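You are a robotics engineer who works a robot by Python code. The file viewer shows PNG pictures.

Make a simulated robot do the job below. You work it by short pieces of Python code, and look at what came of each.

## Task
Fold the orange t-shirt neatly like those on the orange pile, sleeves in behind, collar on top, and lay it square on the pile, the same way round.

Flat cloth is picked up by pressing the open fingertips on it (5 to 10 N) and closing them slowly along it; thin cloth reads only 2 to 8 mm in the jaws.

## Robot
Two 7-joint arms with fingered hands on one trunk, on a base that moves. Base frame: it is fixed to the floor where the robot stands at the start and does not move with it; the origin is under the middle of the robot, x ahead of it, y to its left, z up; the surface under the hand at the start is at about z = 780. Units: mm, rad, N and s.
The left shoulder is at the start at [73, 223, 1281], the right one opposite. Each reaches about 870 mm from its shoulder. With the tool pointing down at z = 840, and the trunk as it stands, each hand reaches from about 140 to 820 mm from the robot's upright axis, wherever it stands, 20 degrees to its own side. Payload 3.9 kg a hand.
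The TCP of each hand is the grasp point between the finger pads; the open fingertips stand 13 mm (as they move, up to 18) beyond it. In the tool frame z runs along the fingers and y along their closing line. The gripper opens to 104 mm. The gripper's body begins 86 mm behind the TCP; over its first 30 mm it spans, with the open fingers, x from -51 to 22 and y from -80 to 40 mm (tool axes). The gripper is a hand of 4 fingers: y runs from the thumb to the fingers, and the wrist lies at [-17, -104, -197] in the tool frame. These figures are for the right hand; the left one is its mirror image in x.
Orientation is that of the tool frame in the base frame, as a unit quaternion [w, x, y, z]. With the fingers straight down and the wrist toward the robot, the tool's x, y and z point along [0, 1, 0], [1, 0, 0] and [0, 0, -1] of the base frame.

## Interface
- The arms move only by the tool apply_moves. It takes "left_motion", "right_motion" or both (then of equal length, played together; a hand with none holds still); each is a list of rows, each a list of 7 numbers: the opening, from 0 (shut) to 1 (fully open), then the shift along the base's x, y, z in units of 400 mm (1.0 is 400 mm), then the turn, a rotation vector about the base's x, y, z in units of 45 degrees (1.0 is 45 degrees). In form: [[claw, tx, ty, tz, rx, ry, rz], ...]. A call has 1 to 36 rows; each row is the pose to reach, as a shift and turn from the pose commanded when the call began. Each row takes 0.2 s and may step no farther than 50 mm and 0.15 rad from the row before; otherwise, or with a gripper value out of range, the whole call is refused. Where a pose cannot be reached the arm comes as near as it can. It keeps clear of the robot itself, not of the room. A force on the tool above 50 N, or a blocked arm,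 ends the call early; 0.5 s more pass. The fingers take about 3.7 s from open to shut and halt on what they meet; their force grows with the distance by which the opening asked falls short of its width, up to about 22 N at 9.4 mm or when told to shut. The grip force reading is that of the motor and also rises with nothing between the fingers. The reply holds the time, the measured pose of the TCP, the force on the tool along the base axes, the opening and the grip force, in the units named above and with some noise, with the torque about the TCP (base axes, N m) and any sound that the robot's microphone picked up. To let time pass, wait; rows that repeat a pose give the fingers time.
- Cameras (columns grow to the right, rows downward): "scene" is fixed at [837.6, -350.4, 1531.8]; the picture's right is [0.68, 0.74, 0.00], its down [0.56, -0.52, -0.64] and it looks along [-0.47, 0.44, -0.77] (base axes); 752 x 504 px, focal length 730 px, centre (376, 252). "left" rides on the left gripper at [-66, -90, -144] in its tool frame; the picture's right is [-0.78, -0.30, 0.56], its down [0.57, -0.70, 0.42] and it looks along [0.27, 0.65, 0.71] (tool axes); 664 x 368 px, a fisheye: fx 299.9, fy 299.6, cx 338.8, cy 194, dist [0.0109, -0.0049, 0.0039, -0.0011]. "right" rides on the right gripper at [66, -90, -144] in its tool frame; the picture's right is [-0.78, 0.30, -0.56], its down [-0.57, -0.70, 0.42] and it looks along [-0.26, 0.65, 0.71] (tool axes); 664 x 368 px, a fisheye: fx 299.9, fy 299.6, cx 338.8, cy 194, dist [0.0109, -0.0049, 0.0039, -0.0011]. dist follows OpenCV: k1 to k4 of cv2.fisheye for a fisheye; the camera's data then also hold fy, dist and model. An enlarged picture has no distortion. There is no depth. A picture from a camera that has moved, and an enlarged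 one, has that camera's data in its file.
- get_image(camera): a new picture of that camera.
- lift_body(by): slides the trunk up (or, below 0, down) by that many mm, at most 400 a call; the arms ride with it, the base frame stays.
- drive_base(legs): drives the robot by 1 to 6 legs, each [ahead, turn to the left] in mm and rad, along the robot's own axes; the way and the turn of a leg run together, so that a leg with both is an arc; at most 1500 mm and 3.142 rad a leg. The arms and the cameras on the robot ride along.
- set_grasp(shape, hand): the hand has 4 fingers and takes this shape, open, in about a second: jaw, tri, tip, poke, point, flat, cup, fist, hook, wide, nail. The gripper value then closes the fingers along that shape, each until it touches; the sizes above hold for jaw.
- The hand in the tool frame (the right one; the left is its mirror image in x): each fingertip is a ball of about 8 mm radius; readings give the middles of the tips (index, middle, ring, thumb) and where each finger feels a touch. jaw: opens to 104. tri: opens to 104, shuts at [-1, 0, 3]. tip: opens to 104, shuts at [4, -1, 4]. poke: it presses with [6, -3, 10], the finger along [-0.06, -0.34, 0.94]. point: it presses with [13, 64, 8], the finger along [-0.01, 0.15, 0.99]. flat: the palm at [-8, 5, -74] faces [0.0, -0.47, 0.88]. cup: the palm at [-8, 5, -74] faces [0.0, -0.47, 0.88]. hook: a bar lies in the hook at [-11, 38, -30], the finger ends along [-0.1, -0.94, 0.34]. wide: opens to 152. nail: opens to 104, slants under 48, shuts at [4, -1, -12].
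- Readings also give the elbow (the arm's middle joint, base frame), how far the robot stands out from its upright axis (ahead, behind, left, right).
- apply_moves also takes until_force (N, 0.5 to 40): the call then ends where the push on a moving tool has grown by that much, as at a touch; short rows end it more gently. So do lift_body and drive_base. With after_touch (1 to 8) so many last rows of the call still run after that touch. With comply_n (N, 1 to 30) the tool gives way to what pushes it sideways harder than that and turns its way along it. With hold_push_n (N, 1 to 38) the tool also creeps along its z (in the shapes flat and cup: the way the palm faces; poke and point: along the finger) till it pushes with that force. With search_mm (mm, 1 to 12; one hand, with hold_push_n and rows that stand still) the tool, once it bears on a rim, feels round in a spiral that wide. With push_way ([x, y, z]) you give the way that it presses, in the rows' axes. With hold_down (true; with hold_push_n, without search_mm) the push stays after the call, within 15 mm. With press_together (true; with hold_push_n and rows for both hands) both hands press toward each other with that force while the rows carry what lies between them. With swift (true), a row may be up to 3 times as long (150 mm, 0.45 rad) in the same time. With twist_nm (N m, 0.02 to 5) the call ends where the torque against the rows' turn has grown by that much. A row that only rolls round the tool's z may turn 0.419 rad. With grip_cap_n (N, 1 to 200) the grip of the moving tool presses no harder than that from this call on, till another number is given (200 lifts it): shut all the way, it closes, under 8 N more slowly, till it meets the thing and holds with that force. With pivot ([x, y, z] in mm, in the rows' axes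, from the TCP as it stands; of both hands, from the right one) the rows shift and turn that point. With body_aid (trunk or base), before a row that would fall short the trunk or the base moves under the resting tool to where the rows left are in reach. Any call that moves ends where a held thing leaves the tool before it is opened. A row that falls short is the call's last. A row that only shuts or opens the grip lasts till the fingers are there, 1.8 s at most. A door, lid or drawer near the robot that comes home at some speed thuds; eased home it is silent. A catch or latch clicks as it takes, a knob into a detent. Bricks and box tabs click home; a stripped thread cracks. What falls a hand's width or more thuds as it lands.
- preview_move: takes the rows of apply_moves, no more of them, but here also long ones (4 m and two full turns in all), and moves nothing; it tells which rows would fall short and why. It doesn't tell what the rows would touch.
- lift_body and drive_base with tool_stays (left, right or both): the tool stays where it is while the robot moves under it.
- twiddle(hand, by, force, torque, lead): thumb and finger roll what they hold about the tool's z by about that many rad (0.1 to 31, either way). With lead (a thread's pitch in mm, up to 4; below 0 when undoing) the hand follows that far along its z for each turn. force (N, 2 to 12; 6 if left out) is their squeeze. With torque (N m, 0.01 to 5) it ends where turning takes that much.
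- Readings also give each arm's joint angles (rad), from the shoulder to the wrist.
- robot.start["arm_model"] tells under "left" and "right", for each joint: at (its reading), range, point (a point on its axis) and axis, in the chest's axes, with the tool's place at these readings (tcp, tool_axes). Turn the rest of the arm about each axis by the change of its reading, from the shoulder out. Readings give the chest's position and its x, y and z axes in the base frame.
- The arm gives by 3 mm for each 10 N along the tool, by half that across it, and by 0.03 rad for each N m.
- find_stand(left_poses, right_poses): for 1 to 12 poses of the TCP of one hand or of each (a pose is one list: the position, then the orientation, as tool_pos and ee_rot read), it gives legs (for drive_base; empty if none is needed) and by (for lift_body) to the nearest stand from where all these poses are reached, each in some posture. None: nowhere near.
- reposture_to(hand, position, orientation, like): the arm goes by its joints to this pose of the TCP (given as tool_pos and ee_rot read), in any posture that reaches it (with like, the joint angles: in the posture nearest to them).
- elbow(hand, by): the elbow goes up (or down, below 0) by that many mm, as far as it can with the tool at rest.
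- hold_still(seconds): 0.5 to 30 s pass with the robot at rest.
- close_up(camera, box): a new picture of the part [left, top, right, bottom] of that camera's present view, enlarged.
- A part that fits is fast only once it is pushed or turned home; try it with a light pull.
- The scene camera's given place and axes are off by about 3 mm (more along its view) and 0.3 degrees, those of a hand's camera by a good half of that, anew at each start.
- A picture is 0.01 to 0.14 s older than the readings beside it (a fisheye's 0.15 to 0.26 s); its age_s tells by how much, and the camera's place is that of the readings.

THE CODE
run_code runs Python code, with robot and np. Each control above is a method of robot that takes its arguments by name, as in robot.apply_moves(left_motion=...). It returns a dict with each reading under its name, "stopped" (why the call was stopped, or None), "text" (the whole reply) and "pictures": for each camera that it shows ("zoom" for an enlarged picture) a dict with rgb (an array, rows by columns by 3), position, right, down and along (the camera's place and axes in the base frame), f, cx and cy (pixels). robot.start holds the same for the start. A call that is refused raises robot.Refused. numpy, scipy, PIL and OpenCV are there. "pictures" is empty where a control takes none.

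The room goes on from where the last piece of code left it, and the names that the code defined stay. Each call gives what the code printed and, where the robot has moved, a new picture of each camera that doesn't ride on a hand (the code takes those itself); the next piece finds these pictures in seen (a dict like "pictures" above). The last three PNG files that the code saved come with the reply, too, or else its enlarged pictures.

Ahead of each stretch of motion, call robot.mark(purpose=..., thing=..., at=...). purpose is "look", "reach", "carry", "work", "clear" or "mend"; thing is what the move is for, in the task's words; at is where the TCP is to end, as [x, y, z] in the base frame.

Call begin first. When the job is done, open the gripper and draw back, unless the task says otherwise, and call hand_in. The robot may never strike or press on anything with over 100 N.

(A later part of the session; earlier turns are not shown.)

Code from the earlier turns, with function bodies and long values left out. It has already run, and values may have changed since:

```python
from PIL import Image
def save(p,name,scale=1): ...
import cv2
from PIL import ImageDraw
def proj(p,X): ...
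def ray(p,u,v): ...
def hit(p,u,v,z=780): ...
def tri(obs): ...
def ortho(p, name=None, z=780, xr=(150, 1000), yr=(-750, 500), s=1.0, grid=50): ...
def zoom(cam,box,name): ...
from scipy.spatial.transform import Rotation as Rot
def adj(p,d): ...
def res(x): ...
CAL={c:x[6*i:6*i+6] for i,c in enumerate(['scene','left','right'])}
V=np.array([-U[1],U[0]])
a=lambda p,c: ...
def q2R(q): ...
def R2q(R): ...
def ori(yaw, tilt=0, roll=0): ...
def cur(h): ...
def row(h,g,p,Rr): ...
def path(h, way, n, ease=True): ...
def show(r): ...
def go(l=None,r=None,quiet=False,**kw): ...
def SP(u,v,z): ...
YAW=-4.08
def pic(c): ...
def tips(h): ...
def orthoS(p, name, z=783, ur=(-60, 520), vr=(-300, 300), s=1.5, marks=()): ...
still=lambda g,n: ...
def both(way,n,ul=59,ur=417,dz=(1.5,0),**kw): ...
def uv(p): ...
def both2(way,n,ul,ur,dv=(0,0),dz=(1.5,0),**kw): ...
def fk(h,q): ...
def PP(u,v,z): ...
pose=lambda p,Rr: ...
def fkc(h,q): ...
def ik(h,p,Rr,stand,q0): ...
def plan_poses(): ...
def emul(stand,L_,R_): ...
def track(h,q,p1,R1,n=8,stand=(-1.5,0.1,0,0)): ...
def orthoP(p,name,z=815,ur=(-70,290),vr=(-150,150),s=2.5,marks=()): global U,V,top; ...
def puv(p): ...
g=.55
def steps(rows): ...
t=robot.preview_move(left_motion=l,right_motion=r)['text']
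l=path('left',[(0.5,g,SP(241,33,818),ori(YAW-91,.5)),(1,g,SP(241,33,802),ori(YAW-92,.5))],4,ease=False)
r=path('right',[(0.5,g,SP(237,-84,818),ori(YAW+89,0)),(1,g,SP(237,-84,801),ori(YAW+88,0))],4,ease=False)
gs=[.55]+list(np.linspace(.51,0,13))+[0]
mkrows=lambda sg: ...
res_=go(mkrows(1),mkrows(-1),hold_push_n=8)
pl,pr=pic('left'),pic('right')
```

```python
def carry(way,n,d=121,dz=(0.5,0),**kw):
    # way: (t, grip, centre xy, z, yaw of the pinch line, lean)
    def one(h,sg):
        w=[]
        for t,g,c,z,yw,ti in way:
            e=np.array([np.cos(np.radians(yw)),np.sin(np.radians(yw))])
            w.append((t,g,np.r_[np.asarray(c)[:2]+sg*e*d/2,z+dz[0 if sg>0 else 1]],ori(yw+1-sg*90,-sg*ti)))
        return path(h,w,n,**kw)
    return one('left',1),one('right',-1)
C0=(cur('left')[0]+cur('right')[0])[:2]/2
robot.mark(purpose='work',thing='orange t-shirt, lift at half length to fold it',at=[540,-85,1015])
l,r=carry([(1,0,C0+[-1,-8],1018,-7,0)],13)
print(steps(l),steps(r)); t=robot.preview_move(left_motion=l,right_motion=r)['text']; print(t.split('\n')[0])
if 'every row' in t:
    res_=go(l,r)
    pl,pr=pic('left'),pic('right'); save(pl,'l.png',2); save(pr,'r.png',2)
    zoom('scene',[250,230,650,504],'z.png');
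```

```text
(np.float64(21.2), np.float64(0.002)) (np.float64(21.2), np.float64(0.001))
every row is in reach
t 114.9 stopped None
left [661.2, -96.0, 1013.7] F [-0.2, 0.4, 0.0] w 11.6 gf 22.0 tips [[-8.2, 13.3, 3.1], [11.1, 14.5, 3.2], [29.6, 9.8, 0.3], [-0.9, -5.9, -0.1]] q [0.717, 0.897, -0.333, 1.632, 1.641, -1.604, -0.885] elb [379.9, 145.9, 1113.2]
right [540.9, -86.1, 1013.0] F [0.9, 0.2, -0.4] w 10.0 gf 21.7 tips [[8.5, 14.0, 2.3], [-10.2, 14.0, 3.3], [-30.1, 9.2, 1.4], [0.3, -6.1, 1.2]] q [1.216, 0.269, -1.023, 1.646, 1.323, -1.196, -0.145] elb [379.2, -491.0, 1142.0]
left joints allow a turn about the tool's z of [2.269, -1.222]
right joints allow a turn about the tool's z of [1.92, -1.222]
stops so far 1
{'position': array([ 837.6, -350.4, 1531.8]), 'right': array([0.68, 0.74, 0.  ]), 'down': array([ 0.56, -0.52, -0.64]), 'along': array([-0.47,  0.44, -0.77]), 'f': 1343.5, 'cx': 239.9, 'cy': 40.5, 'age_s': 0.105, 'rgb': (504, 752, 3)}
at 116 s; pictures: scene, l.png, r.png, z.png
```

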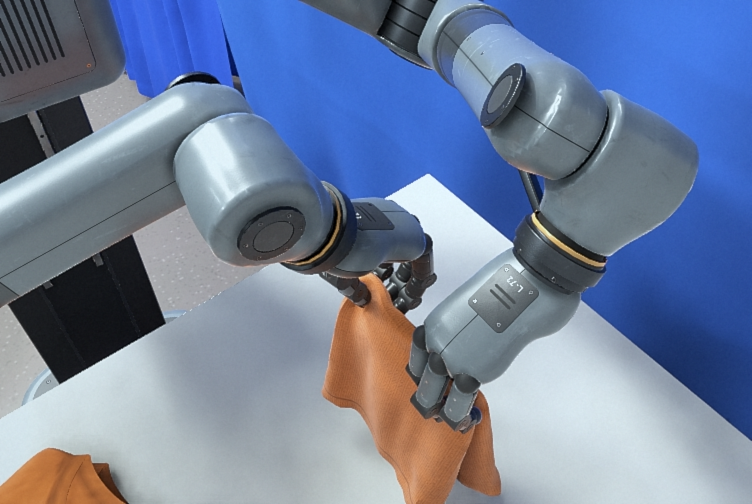

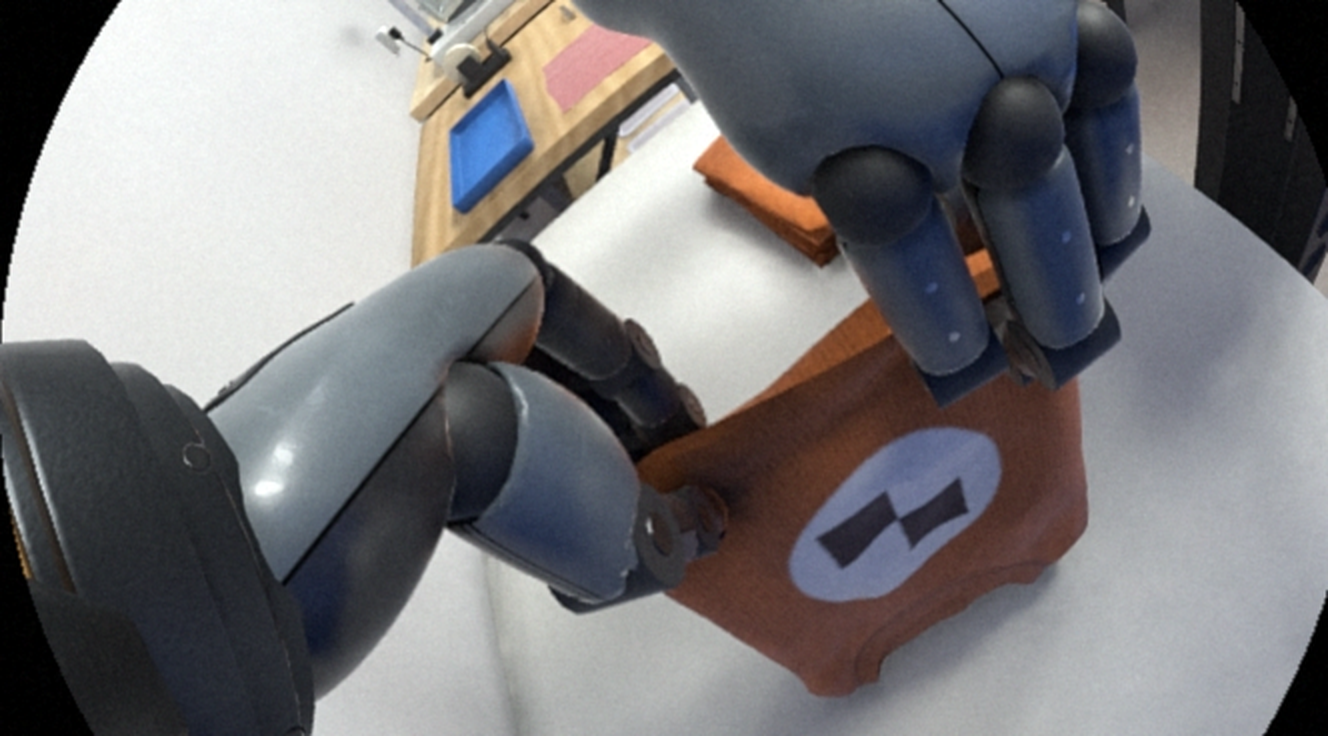

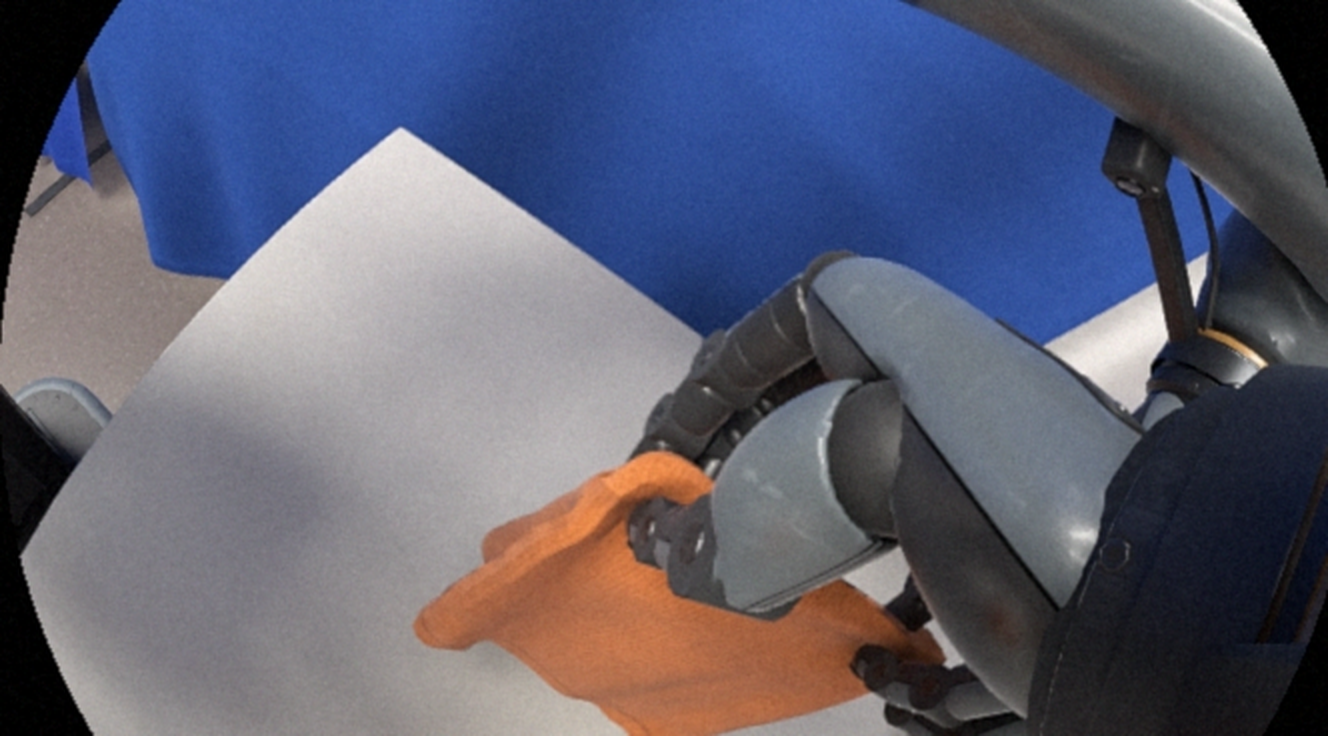

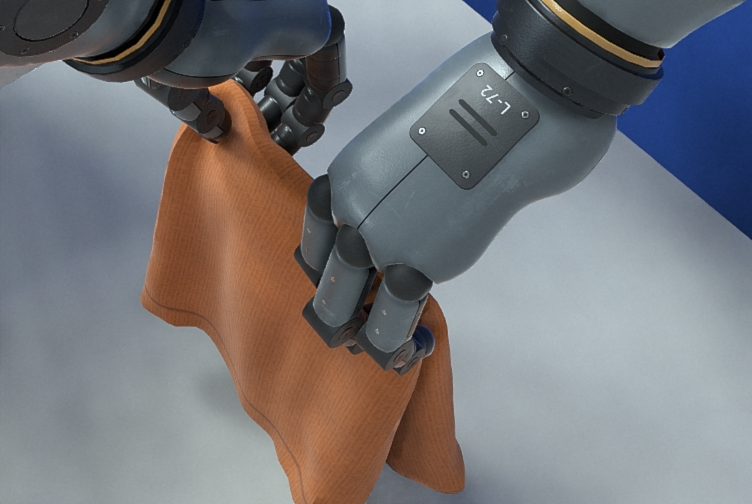

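```python
ps=pic('scene')
C=(cur('left')[0]+cur('right')[0])/2; e=np.array([np.cos(np.radians(-6)),np.sin(np.radians(-6))]); n_=np.array([e[1],-e[0]])
rel=lambda X:np.array([(X-C)[:2]@n_,(X-C)[:2]@e,X[2]-C[2]])
for nm,o in [('hem near',[(ps,323,396),(pr,417/2,632/2)]),('shoulder near',[(pr,484/2,553/2),(pl,1087/2,528/2)]),('shoulder far',[(ps,499,494),(pl,822/2,695/2)])]:
    X,er=tri(o); print(nm,X,'ahead,across,down',rel(X),np.array(er))
print('collar tips',[rel(hit(pl,u_/2,v_/2,z)) for u_,v_ in [(878,680),(1033,583)] for z in (800,815)])
zoom('right',[190,220,400,368],'z.png'); zoom('left',[380,230,560,360],'z2.png');
```

```text
hem near [ 511.67 -124.63  829.54] ahead,across,down [  42.74  -85.38 -183.81] [0.39 0.39]
shoulder near [539.27 -49.26 774.93] ahead,across,down [ -35.11  -65.81 -238.42] [1.98 1.98]
shoulder far [713.74 -59.95 819.58] ahead,across,down [ -42.71  108.82 -193.77] [4.65 4.65]
collar tips [array([ -50.72,   83.74, -213.35]), array([ -52.46,   79.95, -198.35]), array([ -48.06,  -20.78, -213.35]), array([ -49.91,  -20.18, -198.35])]
{'position': array([ 466.1, -166.7, 1157.8]), 'right': array([0.81, 0.22, 0.55]), 'down': array([ 0.49, -0.76, -0.42]), 'along': array([ 0.33,  0.61, -0.72]), 'f': 781.0, 'cx': 481.7, 'cy': 15.5, 'age_s': 0.183, 'rgb': (664, 664, 3)}
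{'position': array([ 605. ,   -0.2, 1157. ]), 'right': array([-0.74,  0.38, -0.56]), 'down': array([ 0.64,  0.64, -0.42]), 'along': array([ 0.2 , -0.67, -0.72]), 'f': 736.5, 'cx': -102.5, 'cy': -0.8, 'age_s': 0.202, 'rgb': (664, 664, 3)}
at 118 s; pictures: z.png, z2.png
```

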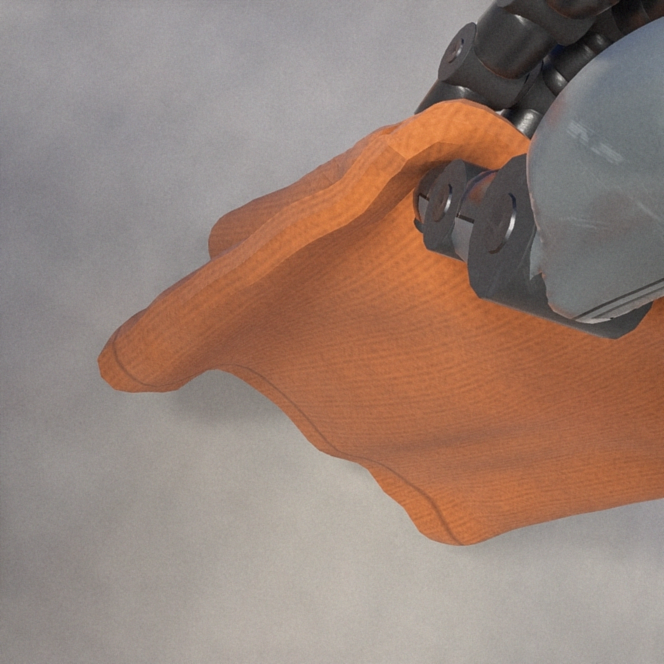

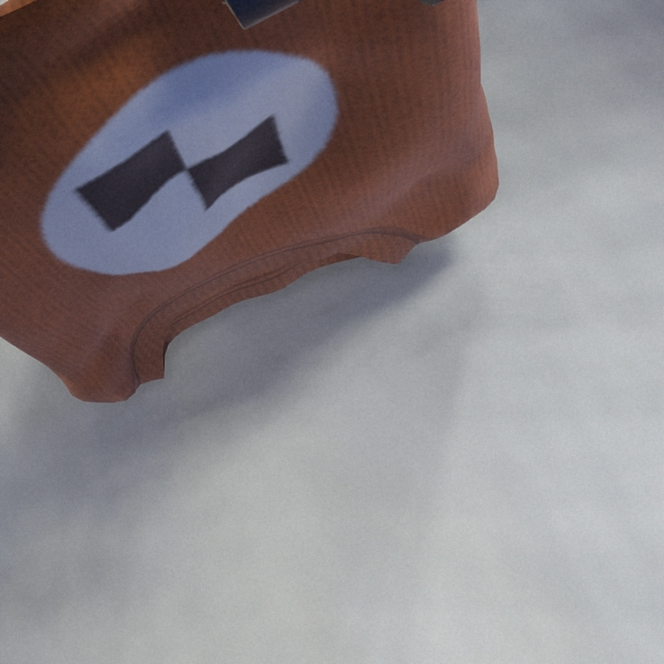

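```python
def planeview(p,name,O,ax,ay,xr,yr,s=2.5):
    xs=np.arange(xr[0],xr[1],1/s); ys=np.arange(yr[0],yr[1],1/s); yy,xx=np.meshgrid(ys,xs,indexing='ij')
    X=O+xx[...,None]*ax+yy[...,None]*ay; m=proj(p,X).astype(np.float32)
    I=Image.fromarray(cv2.remap(p['rgb'],m[...,0],m[...,1],cv2.INTER_CUBIC)); D=ImageDraw.Draw(I,'RGBA')
    for v in range(-200,300,50):
        D.line([((v-xr[0])*s,0),((v-xr[0])*s,I.height)],fill=(0,255,0,90)); D.text(((v-xr[0])*s+2,2),str(v),fill=(255,0,0,255))
        D.line([(0,(v-yr[0])*s),(I.width,(v-yr[0])*s)],fill=(0,255,0,90)); D.text((2,(v-yr[0])*s),str(v),fill=(255,0,0,255))
    I.save(name)
e3=np.r_[e,0]; n3=np.r_[n_,0]; dn=np.array([0,0,-1.])
a1=np.radians(10); planeview(pl,'v1.png',C-n3*10,e3,dn*np.cos(a1)-n3*np.sin(a1),(-150,150),(-40,250))
a2=np.radians(8); planeview(pr,'v2.png',C+n3*8,e3,dn*np.cos(a2)+n3*np.sin(a2),(-150,150),(-40,250))
planeview(ps,'v3.png',C+n3*8,e3,dn*np.cos(a2)+n3*np.sin(a2),(-150,150),(-40,250))
for a_,b_ in [((598,400),(585,428)),((212,486),(236,461))]: print(uv(hit(ps,*a_,797)),uv(hit(ps,*b_,797)))
```

```text
[ 39.01  68.88 797.  ] [ 76.87  82.62 797.  ]
[ 430.04 -115.17  797.  ] [ 396.14 -123.15  797.  ]
at 118 s; pictures: v1.png, v2.png, v3.png
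```

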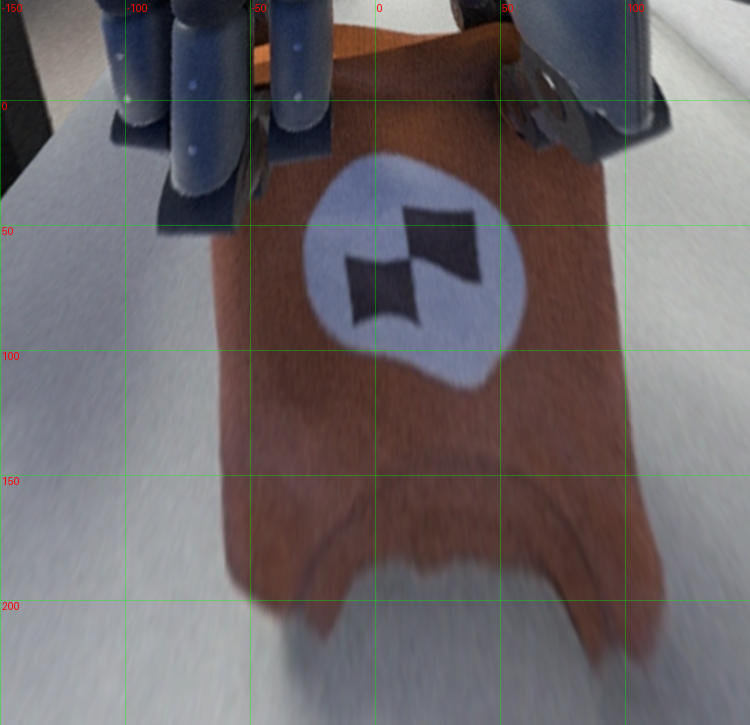

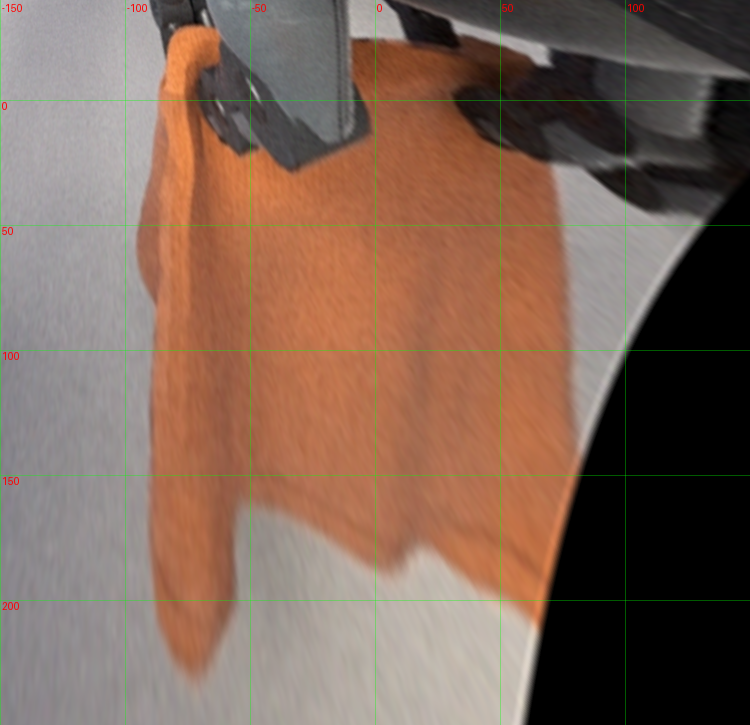

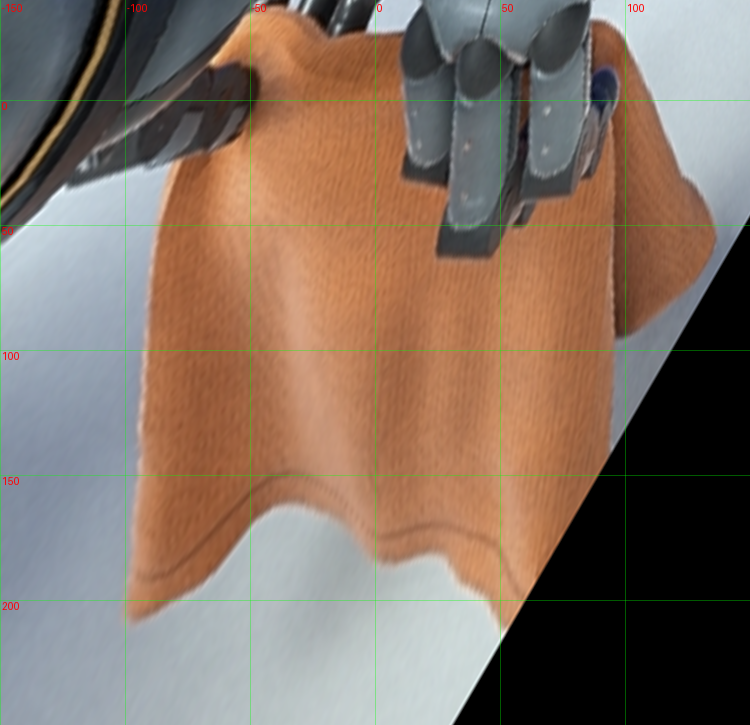

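```python
robot.mark(purpose='carry',thing='orange t-shirt, onto the orange pile',at=PP(206,-60,842).tolist())
way=[(0.25,0,[520,-135],1018,0,0),(0.5,0,PP(-115,3,0),1012,8,0),(0.7,0,PP(-42,0,0),988,10.5,0),(1,0,PP(55,0,0),984,10.5,0)]
l,r=carry(way,20)
print(steps(l),steps(r))
l2,r2=carry([(0.33,0,PP(145,0,0),925,10.5,0),(0.66,0,PP(206,0,0),842,10.5,8),(1,.4,PP(228,0,0),846,10.5,8)],3,ease=False)
t=robot.preview_move(left_motion=l+l2,right_motion=r+r2)['text']; print(t)
if 'every row' in t:
    res_=go(l,r)
    pl,pr=pic('left'),pic('right'); save(pl,'l.png',2); save(pr,'r.png',2)
    zoom('scene',[0,304,300,504],'z.png');
```

```text
(np.float64(34.9), np.float64(0.038)) (np.float64(37.2), np.float64(0.038))
every row is in reach
left fingertips at the last pose, as now bent (base frame): [[531.0, -563.0, 842.0], [550.0, -560.0, 842.0], [568.0, -552.0, 845.0], [534.0, -543.0, 847.0]]
right fingertips at the last pose, as now bent (base frame): [[406.0, -558.0, 845.0], [425.0, -554.0, 845.0], [444.0, -554.0, 846.0], [418.0, -576.0, 844.0]]
t 121.9 stopped None
left [509.8, -378.8, 984.8] F [-1.5, 0.0, -0.3] w 11.6 gf 22.5 tips [[-8.2, 13.3, 3.1], [10.7, 14.6, 3.0], [29.6, 9.8, 0.3], [0.0, -5.7, -1.0]] q [0.803, 0.531, -0.85, 2.051, 0.967, -1.319, 0.141] elb [403.1, 40.8, 1062.0]
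right [390.6, -399.6, 983.9] F [1.6, 0.7, -0.1] w 10.0 gf 21.8 tips [[8.5, 14.0, 2.3], [-10.2, 14.0, 3.3], [-30.1, 9.2, 1.4], [1.4, -5.9, 1.6]] q [0.536, 1.281, -0.534, 2.414, 1.89, -1.269, -0.84] elb [164.0, -733.1, 1161.0]
left joints allow a turn about the tool's z of [2.618, -1.222]
right joints allow a turn about the tool's z of [0.175, -1.571]
stops so far 1
{'position': array([ 837.6, -350.4, 1531.8]), 'right': array([0.68, 0.74, 0.  ]), 'down': array([ 0.56, -0.52, -0.64]), 'along': array([-0.47,  0.44, -0.77]), 'f': 1830.9, 'cx': 942.5, 'cy': -127.7, 'age_s': 0.125, 'rgb': (504, 752, 3)}
at 122 s; pictures: scene, l.png, r.png, z.png
```

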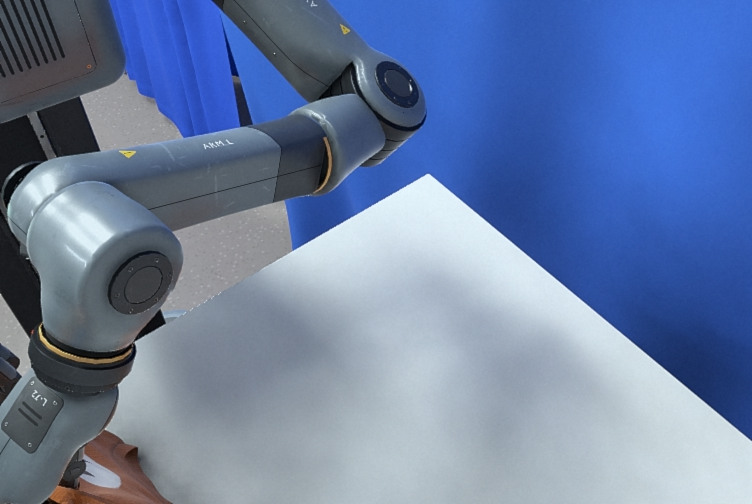

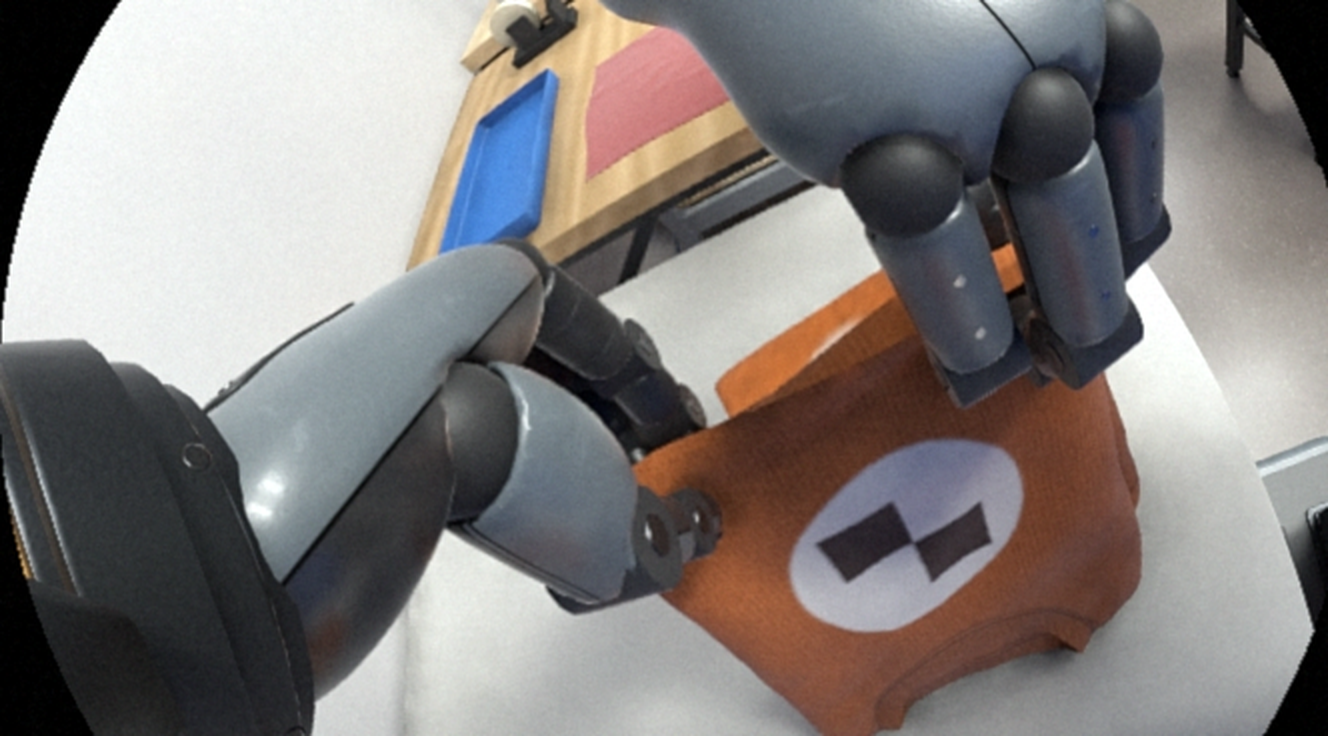

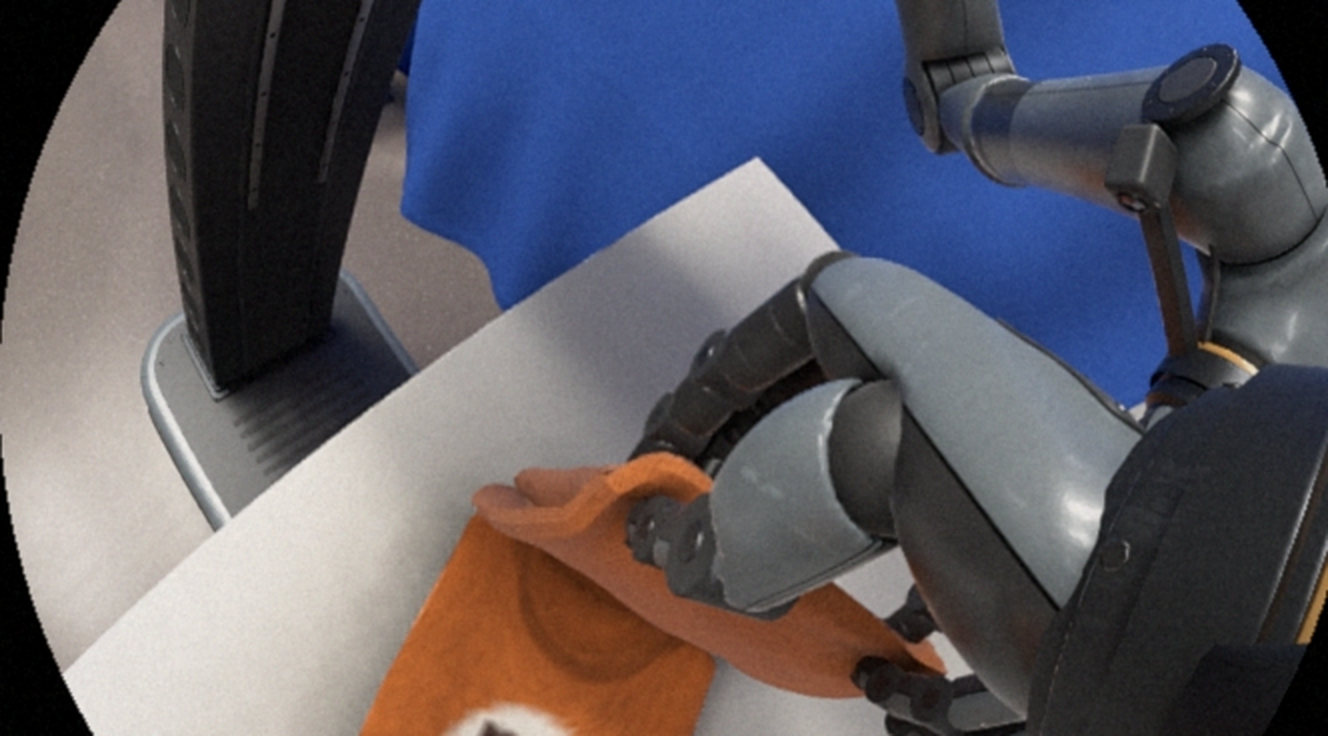

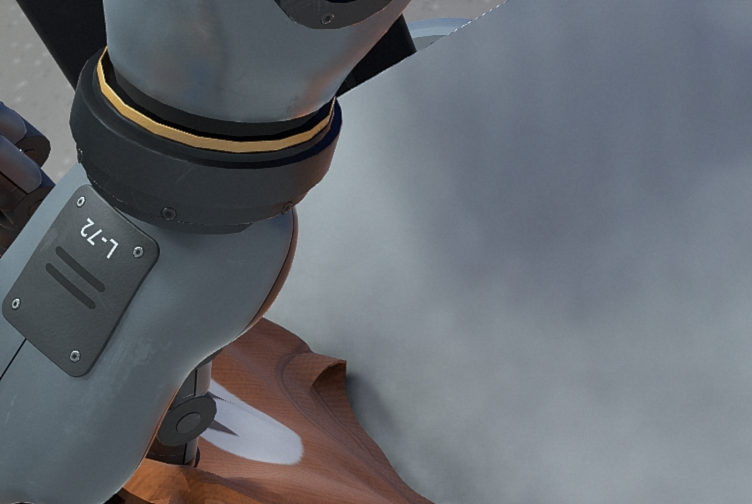

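```python
ps=pic('scene'); mk=list(tips('left'))+list(tips('right')); print([puv(m) for m in mk])
orthoP(pr,'or.png',z=812,ur=(-110,250),marks=mk); orthoP(pl,'ol.png',z=790,ur=(-110,250),marks=mk)
zoom('right',[200,210,380,368],'z.png');
X,er=tri([(ps,138,448),(pl,1084/2,651/2)]); print('collar near tip',puv(X),er)
```

```text
[array([ 67.66,  52.51, 981.67]), array([ 68.15,  71.45, 981.7 ]), array([ 62.56,  90.14, 984.35]), array([ 48.34,  59.91, 985.82]), array([ 42.72, -69.92, 981.63]), array([ 41.92, -51.23, 980.68]), array([ 45.87, -31.15, 982.61]), array([ 62.3 , -61.97, 982.27])]
{'position': array([ 343.1, -501.5, 1127. ]), 'right': array([0.7 , 0.44, 0.56]), 'down': array([ 0.7 , -0.57, -0.43]), 'along': array([ 0.13,  0.69, -0.71]), 'f': 917.4, 'cx': 520.8, 'cy': -19.6, 'age_s': 0.17, 'rgb': (664, 664, 3)}
collar near tip [-38.29 -30.55 790.44] [0.5813107776799814, 0.5813107776799934]
at 122 s; pictures: or.png, ol.png, z.png
```

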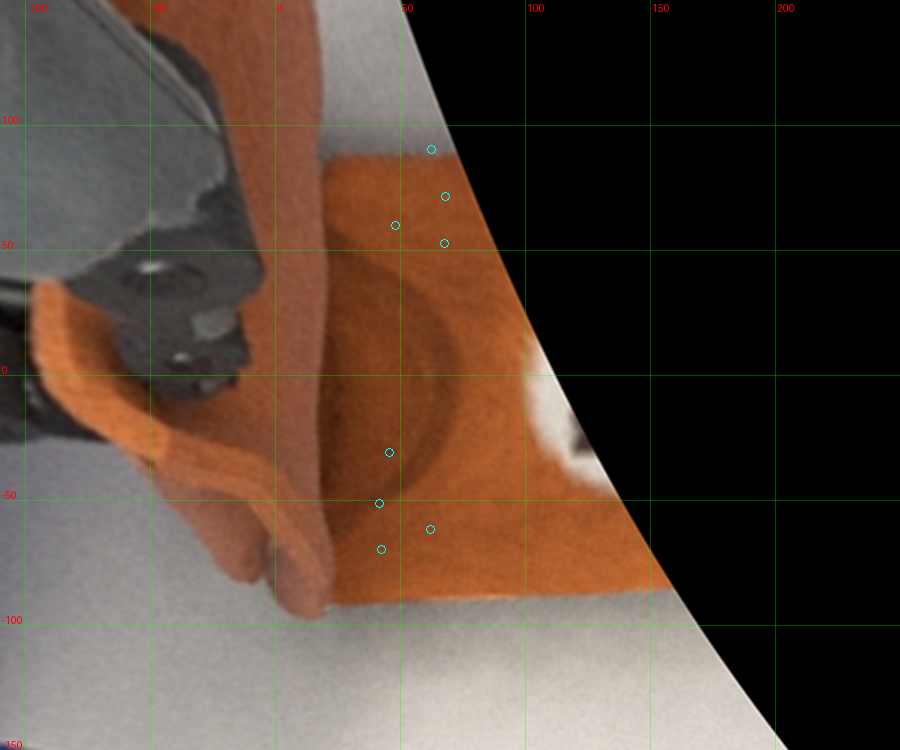

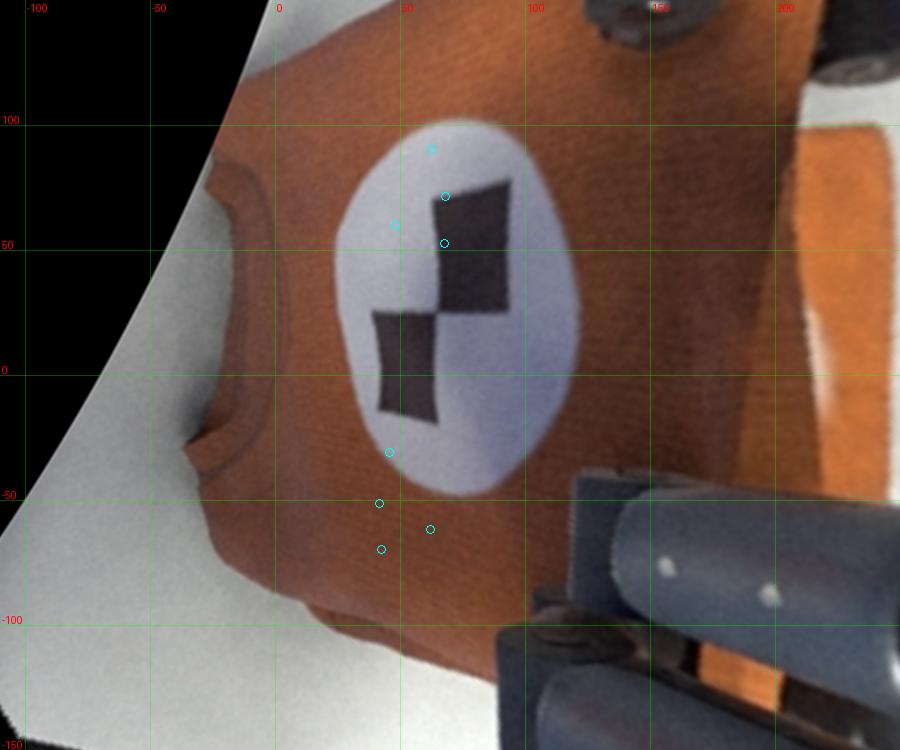

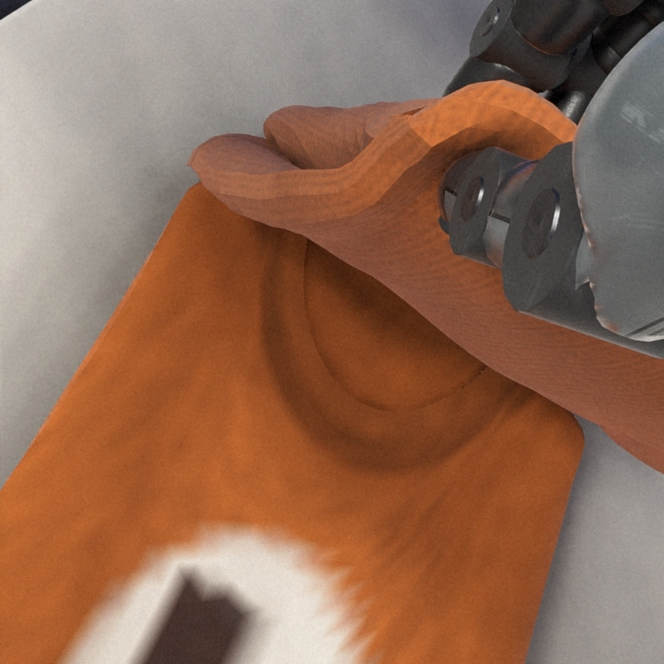

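```python
l,r=carry([(0.35,0,PP(80,8,0),982,10.5,0),(0.7,0,PP(110,9,0),954,10.5,1),(1,0,PP(136,6,0),920,11,2)],8)
l2,r2=carry([(0.5,0,PP(206,0,0),842,17,8),(1,.4,PP(228,0,0),846,17,8)],2,ease=False)
t=robot.preview_move(left_motion=l+l2,right_motion=r+r2)['text']; print(t.split('\n')[0])
res_=go(l,r)
pl,pr,ps=pic('left'),pic('right'),pic('scene'); save(pl,'l.png',2); save(pr,'r.png',2)
zoom('scene',[0,384,200,504],'z.png');
```

```text
every row is in reach
t 124.4 stopped None
left [527.4, -455.8, 920.7] F [-1.7, -0.3, 0.0] w 11.6 gf 22.3 tips [[-8.2, 13.3, 3.1], [10.7, 14.6, 3.0], [29.6, 9.8, 0.3], [0.0, -5.7, -1.0]] q [0.89, 0.3, -1.002, 1.693, 0.862, -1.189, 0.124] elb [407.0, -31.0, 1057.9]
right [408.6, -478.8, 920.0] F [2.3, 0.7, -0.2] w 10.0 gf 22.1 tips [[7.8, 12.9, 3.6], [-10.2, 14.0, 3.3], [-30.1, 9.2, 1.4], [1.4, -5.9, 1.6]] q [0.375, 1.318, -0.518, 2.194, 1.934, -1.29, -1.194] elb [134.1, -737.0, 1155.0]
left joints allow a turn about the tool's z of [1.571, -1.222]
right joints allow a turn about the tool's z of [0.873, -1.396]
stops so far 1
{'position': array([ 837.6, -350.4, 1531.8]), 'right': array([0.68, 0.74, 0.  ]), 'down': array([ 0.56, -0.52, -0.64]), 'along': array([-0.47,  0.44, -0.77]), 'f': 2746.3, 'cx': 1413.8, 'cy': -443.5, 'age_s': 0.109, 'rgb': (504, 752, 3)}
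at 124 s; pictures: scene, l.png, r.png, z.png
```

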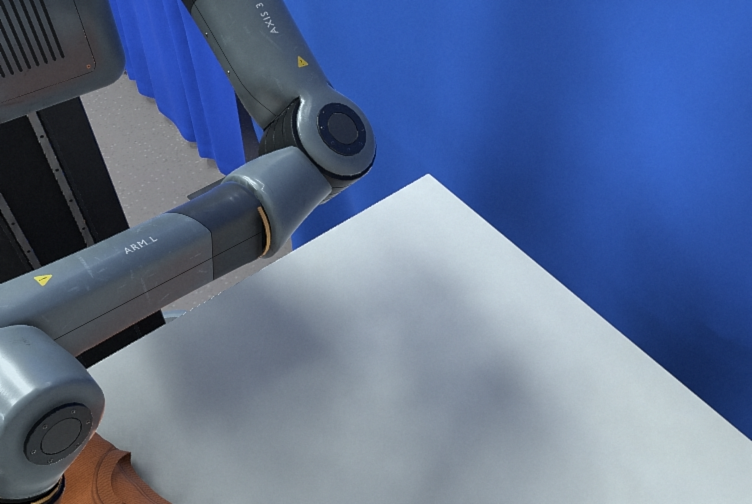

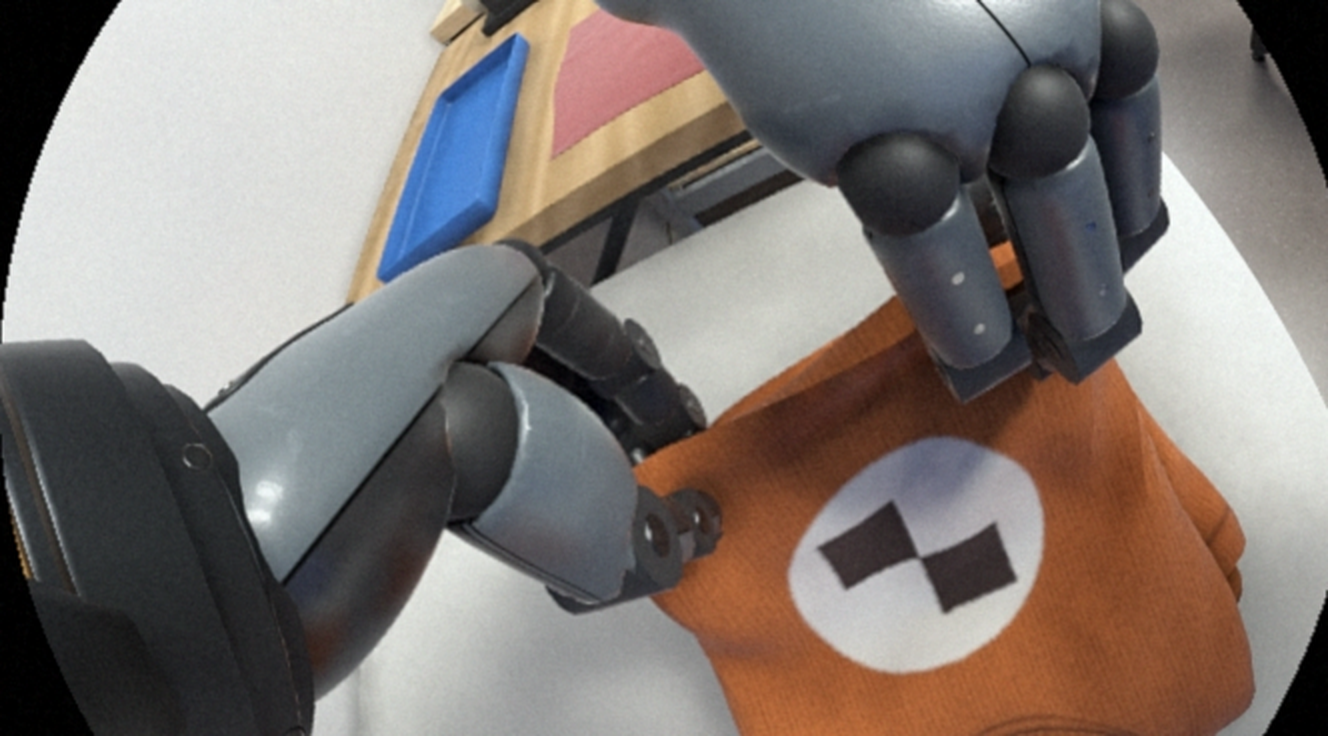

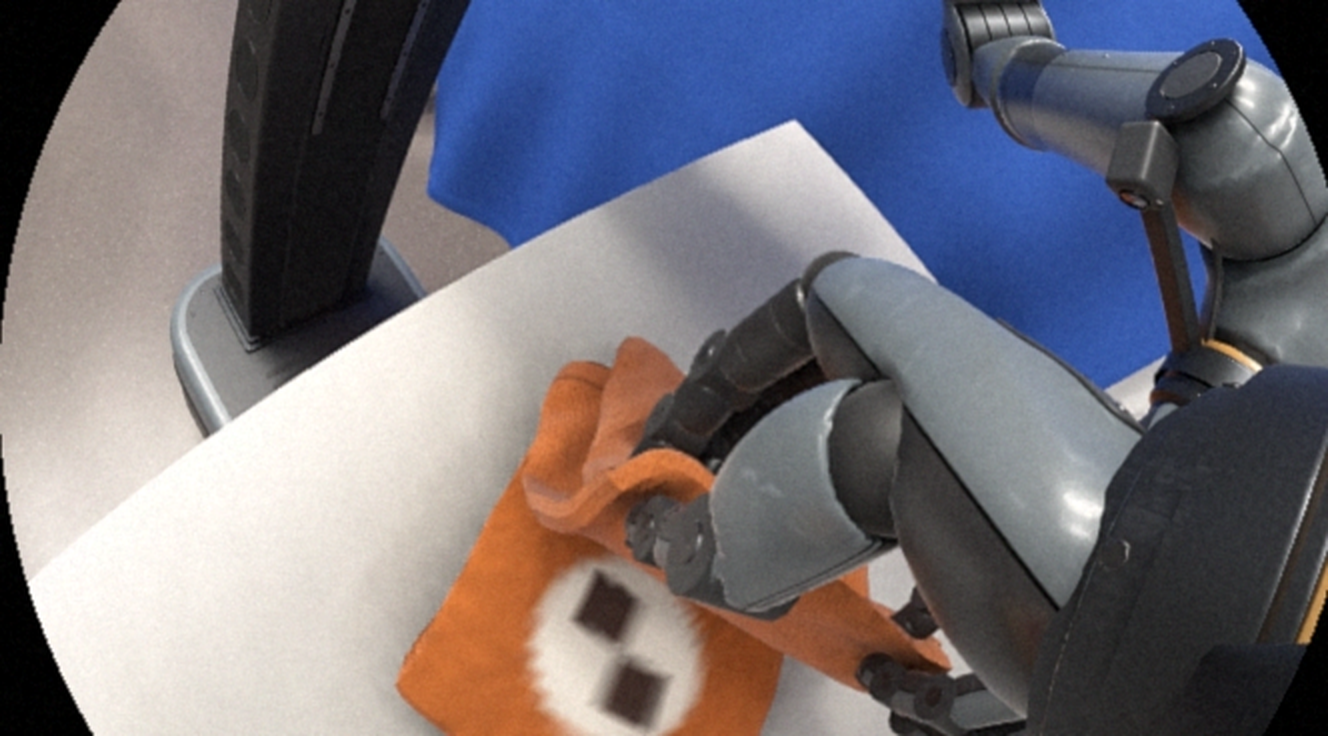

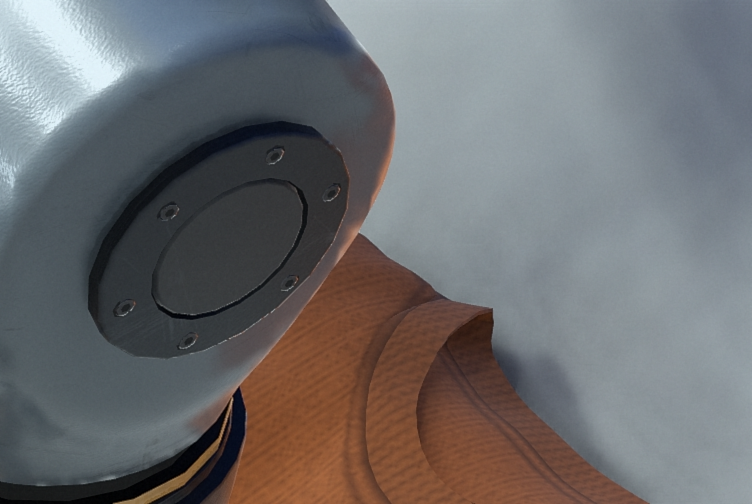

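```python
mk=list(tips('left'))+list(tips('right'))
zl=adj(zoom('left',[380,250,640,368],'z.png'),CAL['left'])
orthoP(pr,'or.png',z=818,ur=(-80,250),marks=mk); orthoP(zl,'ol.png',z=815,ur=(-80,250),marks=mk)
print('hem near corner',tri([(pr,566/2,366/2),(pl,1243/2,545/2)]))
print([puv(hit(ps,131,452,z)) for z in (790,800,810,820)])
```

```text
{'position': array([ 445.1, -386.5, 1067.1]), 'right': array([-0.82,  0.15, -0.55]), 'down': array([ 0.41,  0.82, -0.4 ]), 'along': array([ 0.39, -0.55, -0.74]), 'f': 331.2, 'cx': -46.5, 'cy': -46.5, 'age_s': 0.206, 'rgb': (664, 664, 3)}
hem near corner (array([ 354.02, -386.92,  824.07]), [1.8076594908727324, 1.8076594908726744])
[array([-31.19, -32.92, 790.  ]), array([-29.76, -27.25, 800.  ]), array([-28.34, -21.57, 810.  ]), array([-26.91, -15.9 , 820.  ])]
at 124 s; pictures: z.png, or.png, ol.png
```

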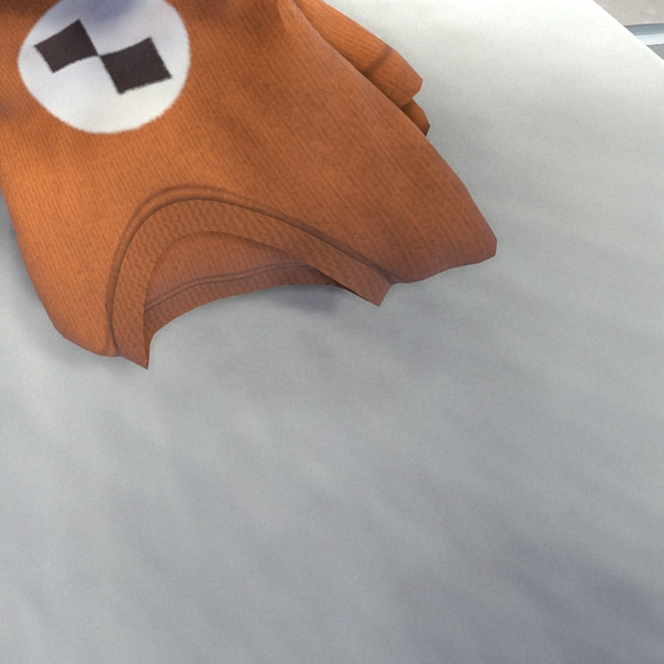

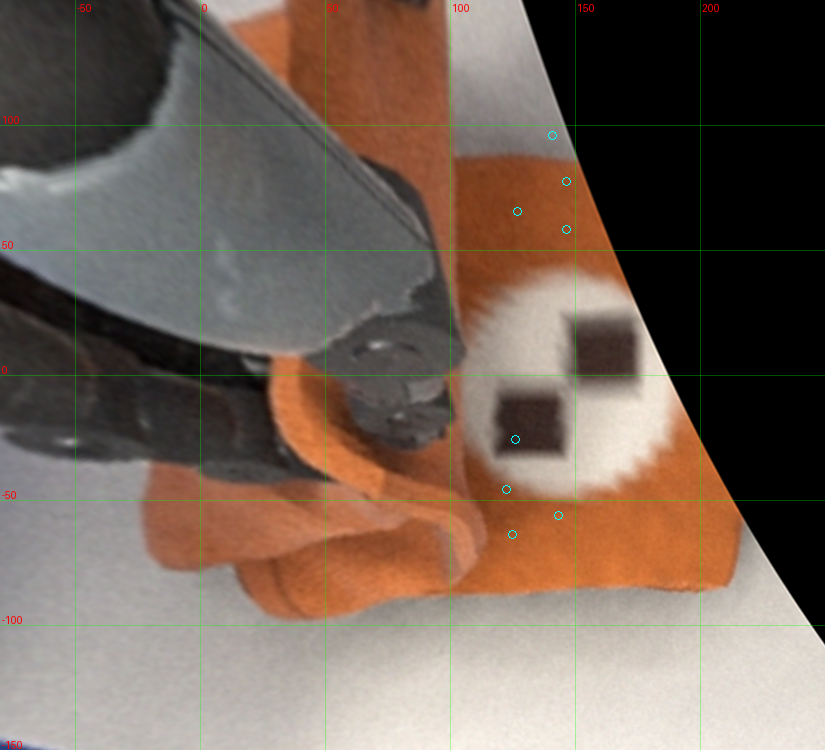

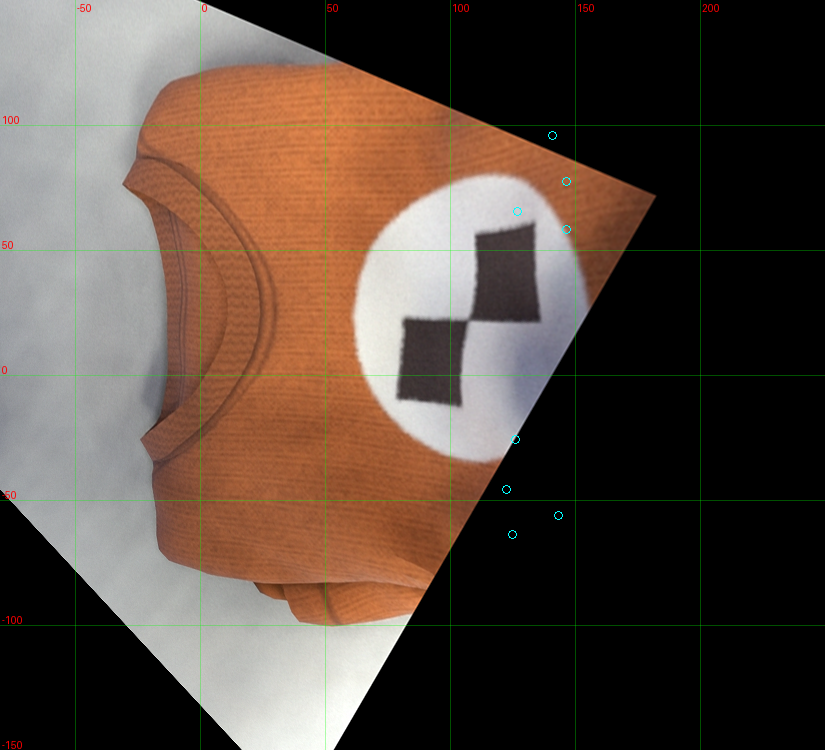

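```python
l,r=carry([(0.4,0,PP(164,-4,0),890,14.5,4),(0.75,0,PP(188,-3,0),862,15,6),(1,0,PP(202,-1,0),846,15,8)],9)
res_=go(l,r)
pl,pr,ps=pic('left'),pic('right'),pic('scene'); mk=list(tips('left'))+list(tips('right'))
zl=adj(zoom('left',[380,250,640,368],'z.png'),CAL['left'])
orthoP(pr,'or.png',z=825,ur=(-80,250),marks=mk); orthoP(zl,'ol.png',z=830,ur=(-80,250),marks=mk)
```

```text
t 126.7 stopped None
left [530.5, -518.5, 846.6] F [-2.7, 0.4, 2.2] w 11.6 gf 22.2 tips [[-8.2, 13.3, 3.1], [10.7, 14.6, 3.0], [29.6, 9.8, 0.3], [0.0, -5.7, -1.0]] q [0.977, 0.024, -1.114, 1.241, 0.81, -1.082, 0.152] elb [391.8, -114.8, 1062.9]
right [413.8, -549.8, 846.5] F [2.6, 2.0, 1.9] w 10.0 gf 22.3 tips [[7.8, 12.9, 3.6], [-10.2, 14.0, 3.3], [-30.1, 9.2, 1.4], [1.4, -5.9, 1.6]] q [0.318, 1.22, -0.552, 1.848, 1.988, -1.412, -1.588] elb [131.9, -727.9, 1123.0]
left joints allow a turn about the tool's z of [0.698, -1.047]
right joints allow a turn about the tool's z of [1.047, -1.222]
stops so far 1
{'position': array([ 448. , -469.2, 1000.8]), 'right': array([-0.85,  0.14, -0.51]), 'down': array([ 0.34,  0.88, -0.33]), 'along': array([ 0.41, -0.45, -0.79]), 'f': 331.2, 'cx': -46.5, 'cy': -46.5, 'age_s': 0.206, 'rgb': (664, 664, 3)}
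at 127 s; pictures: scene, z.png, or.png, ol.png
```

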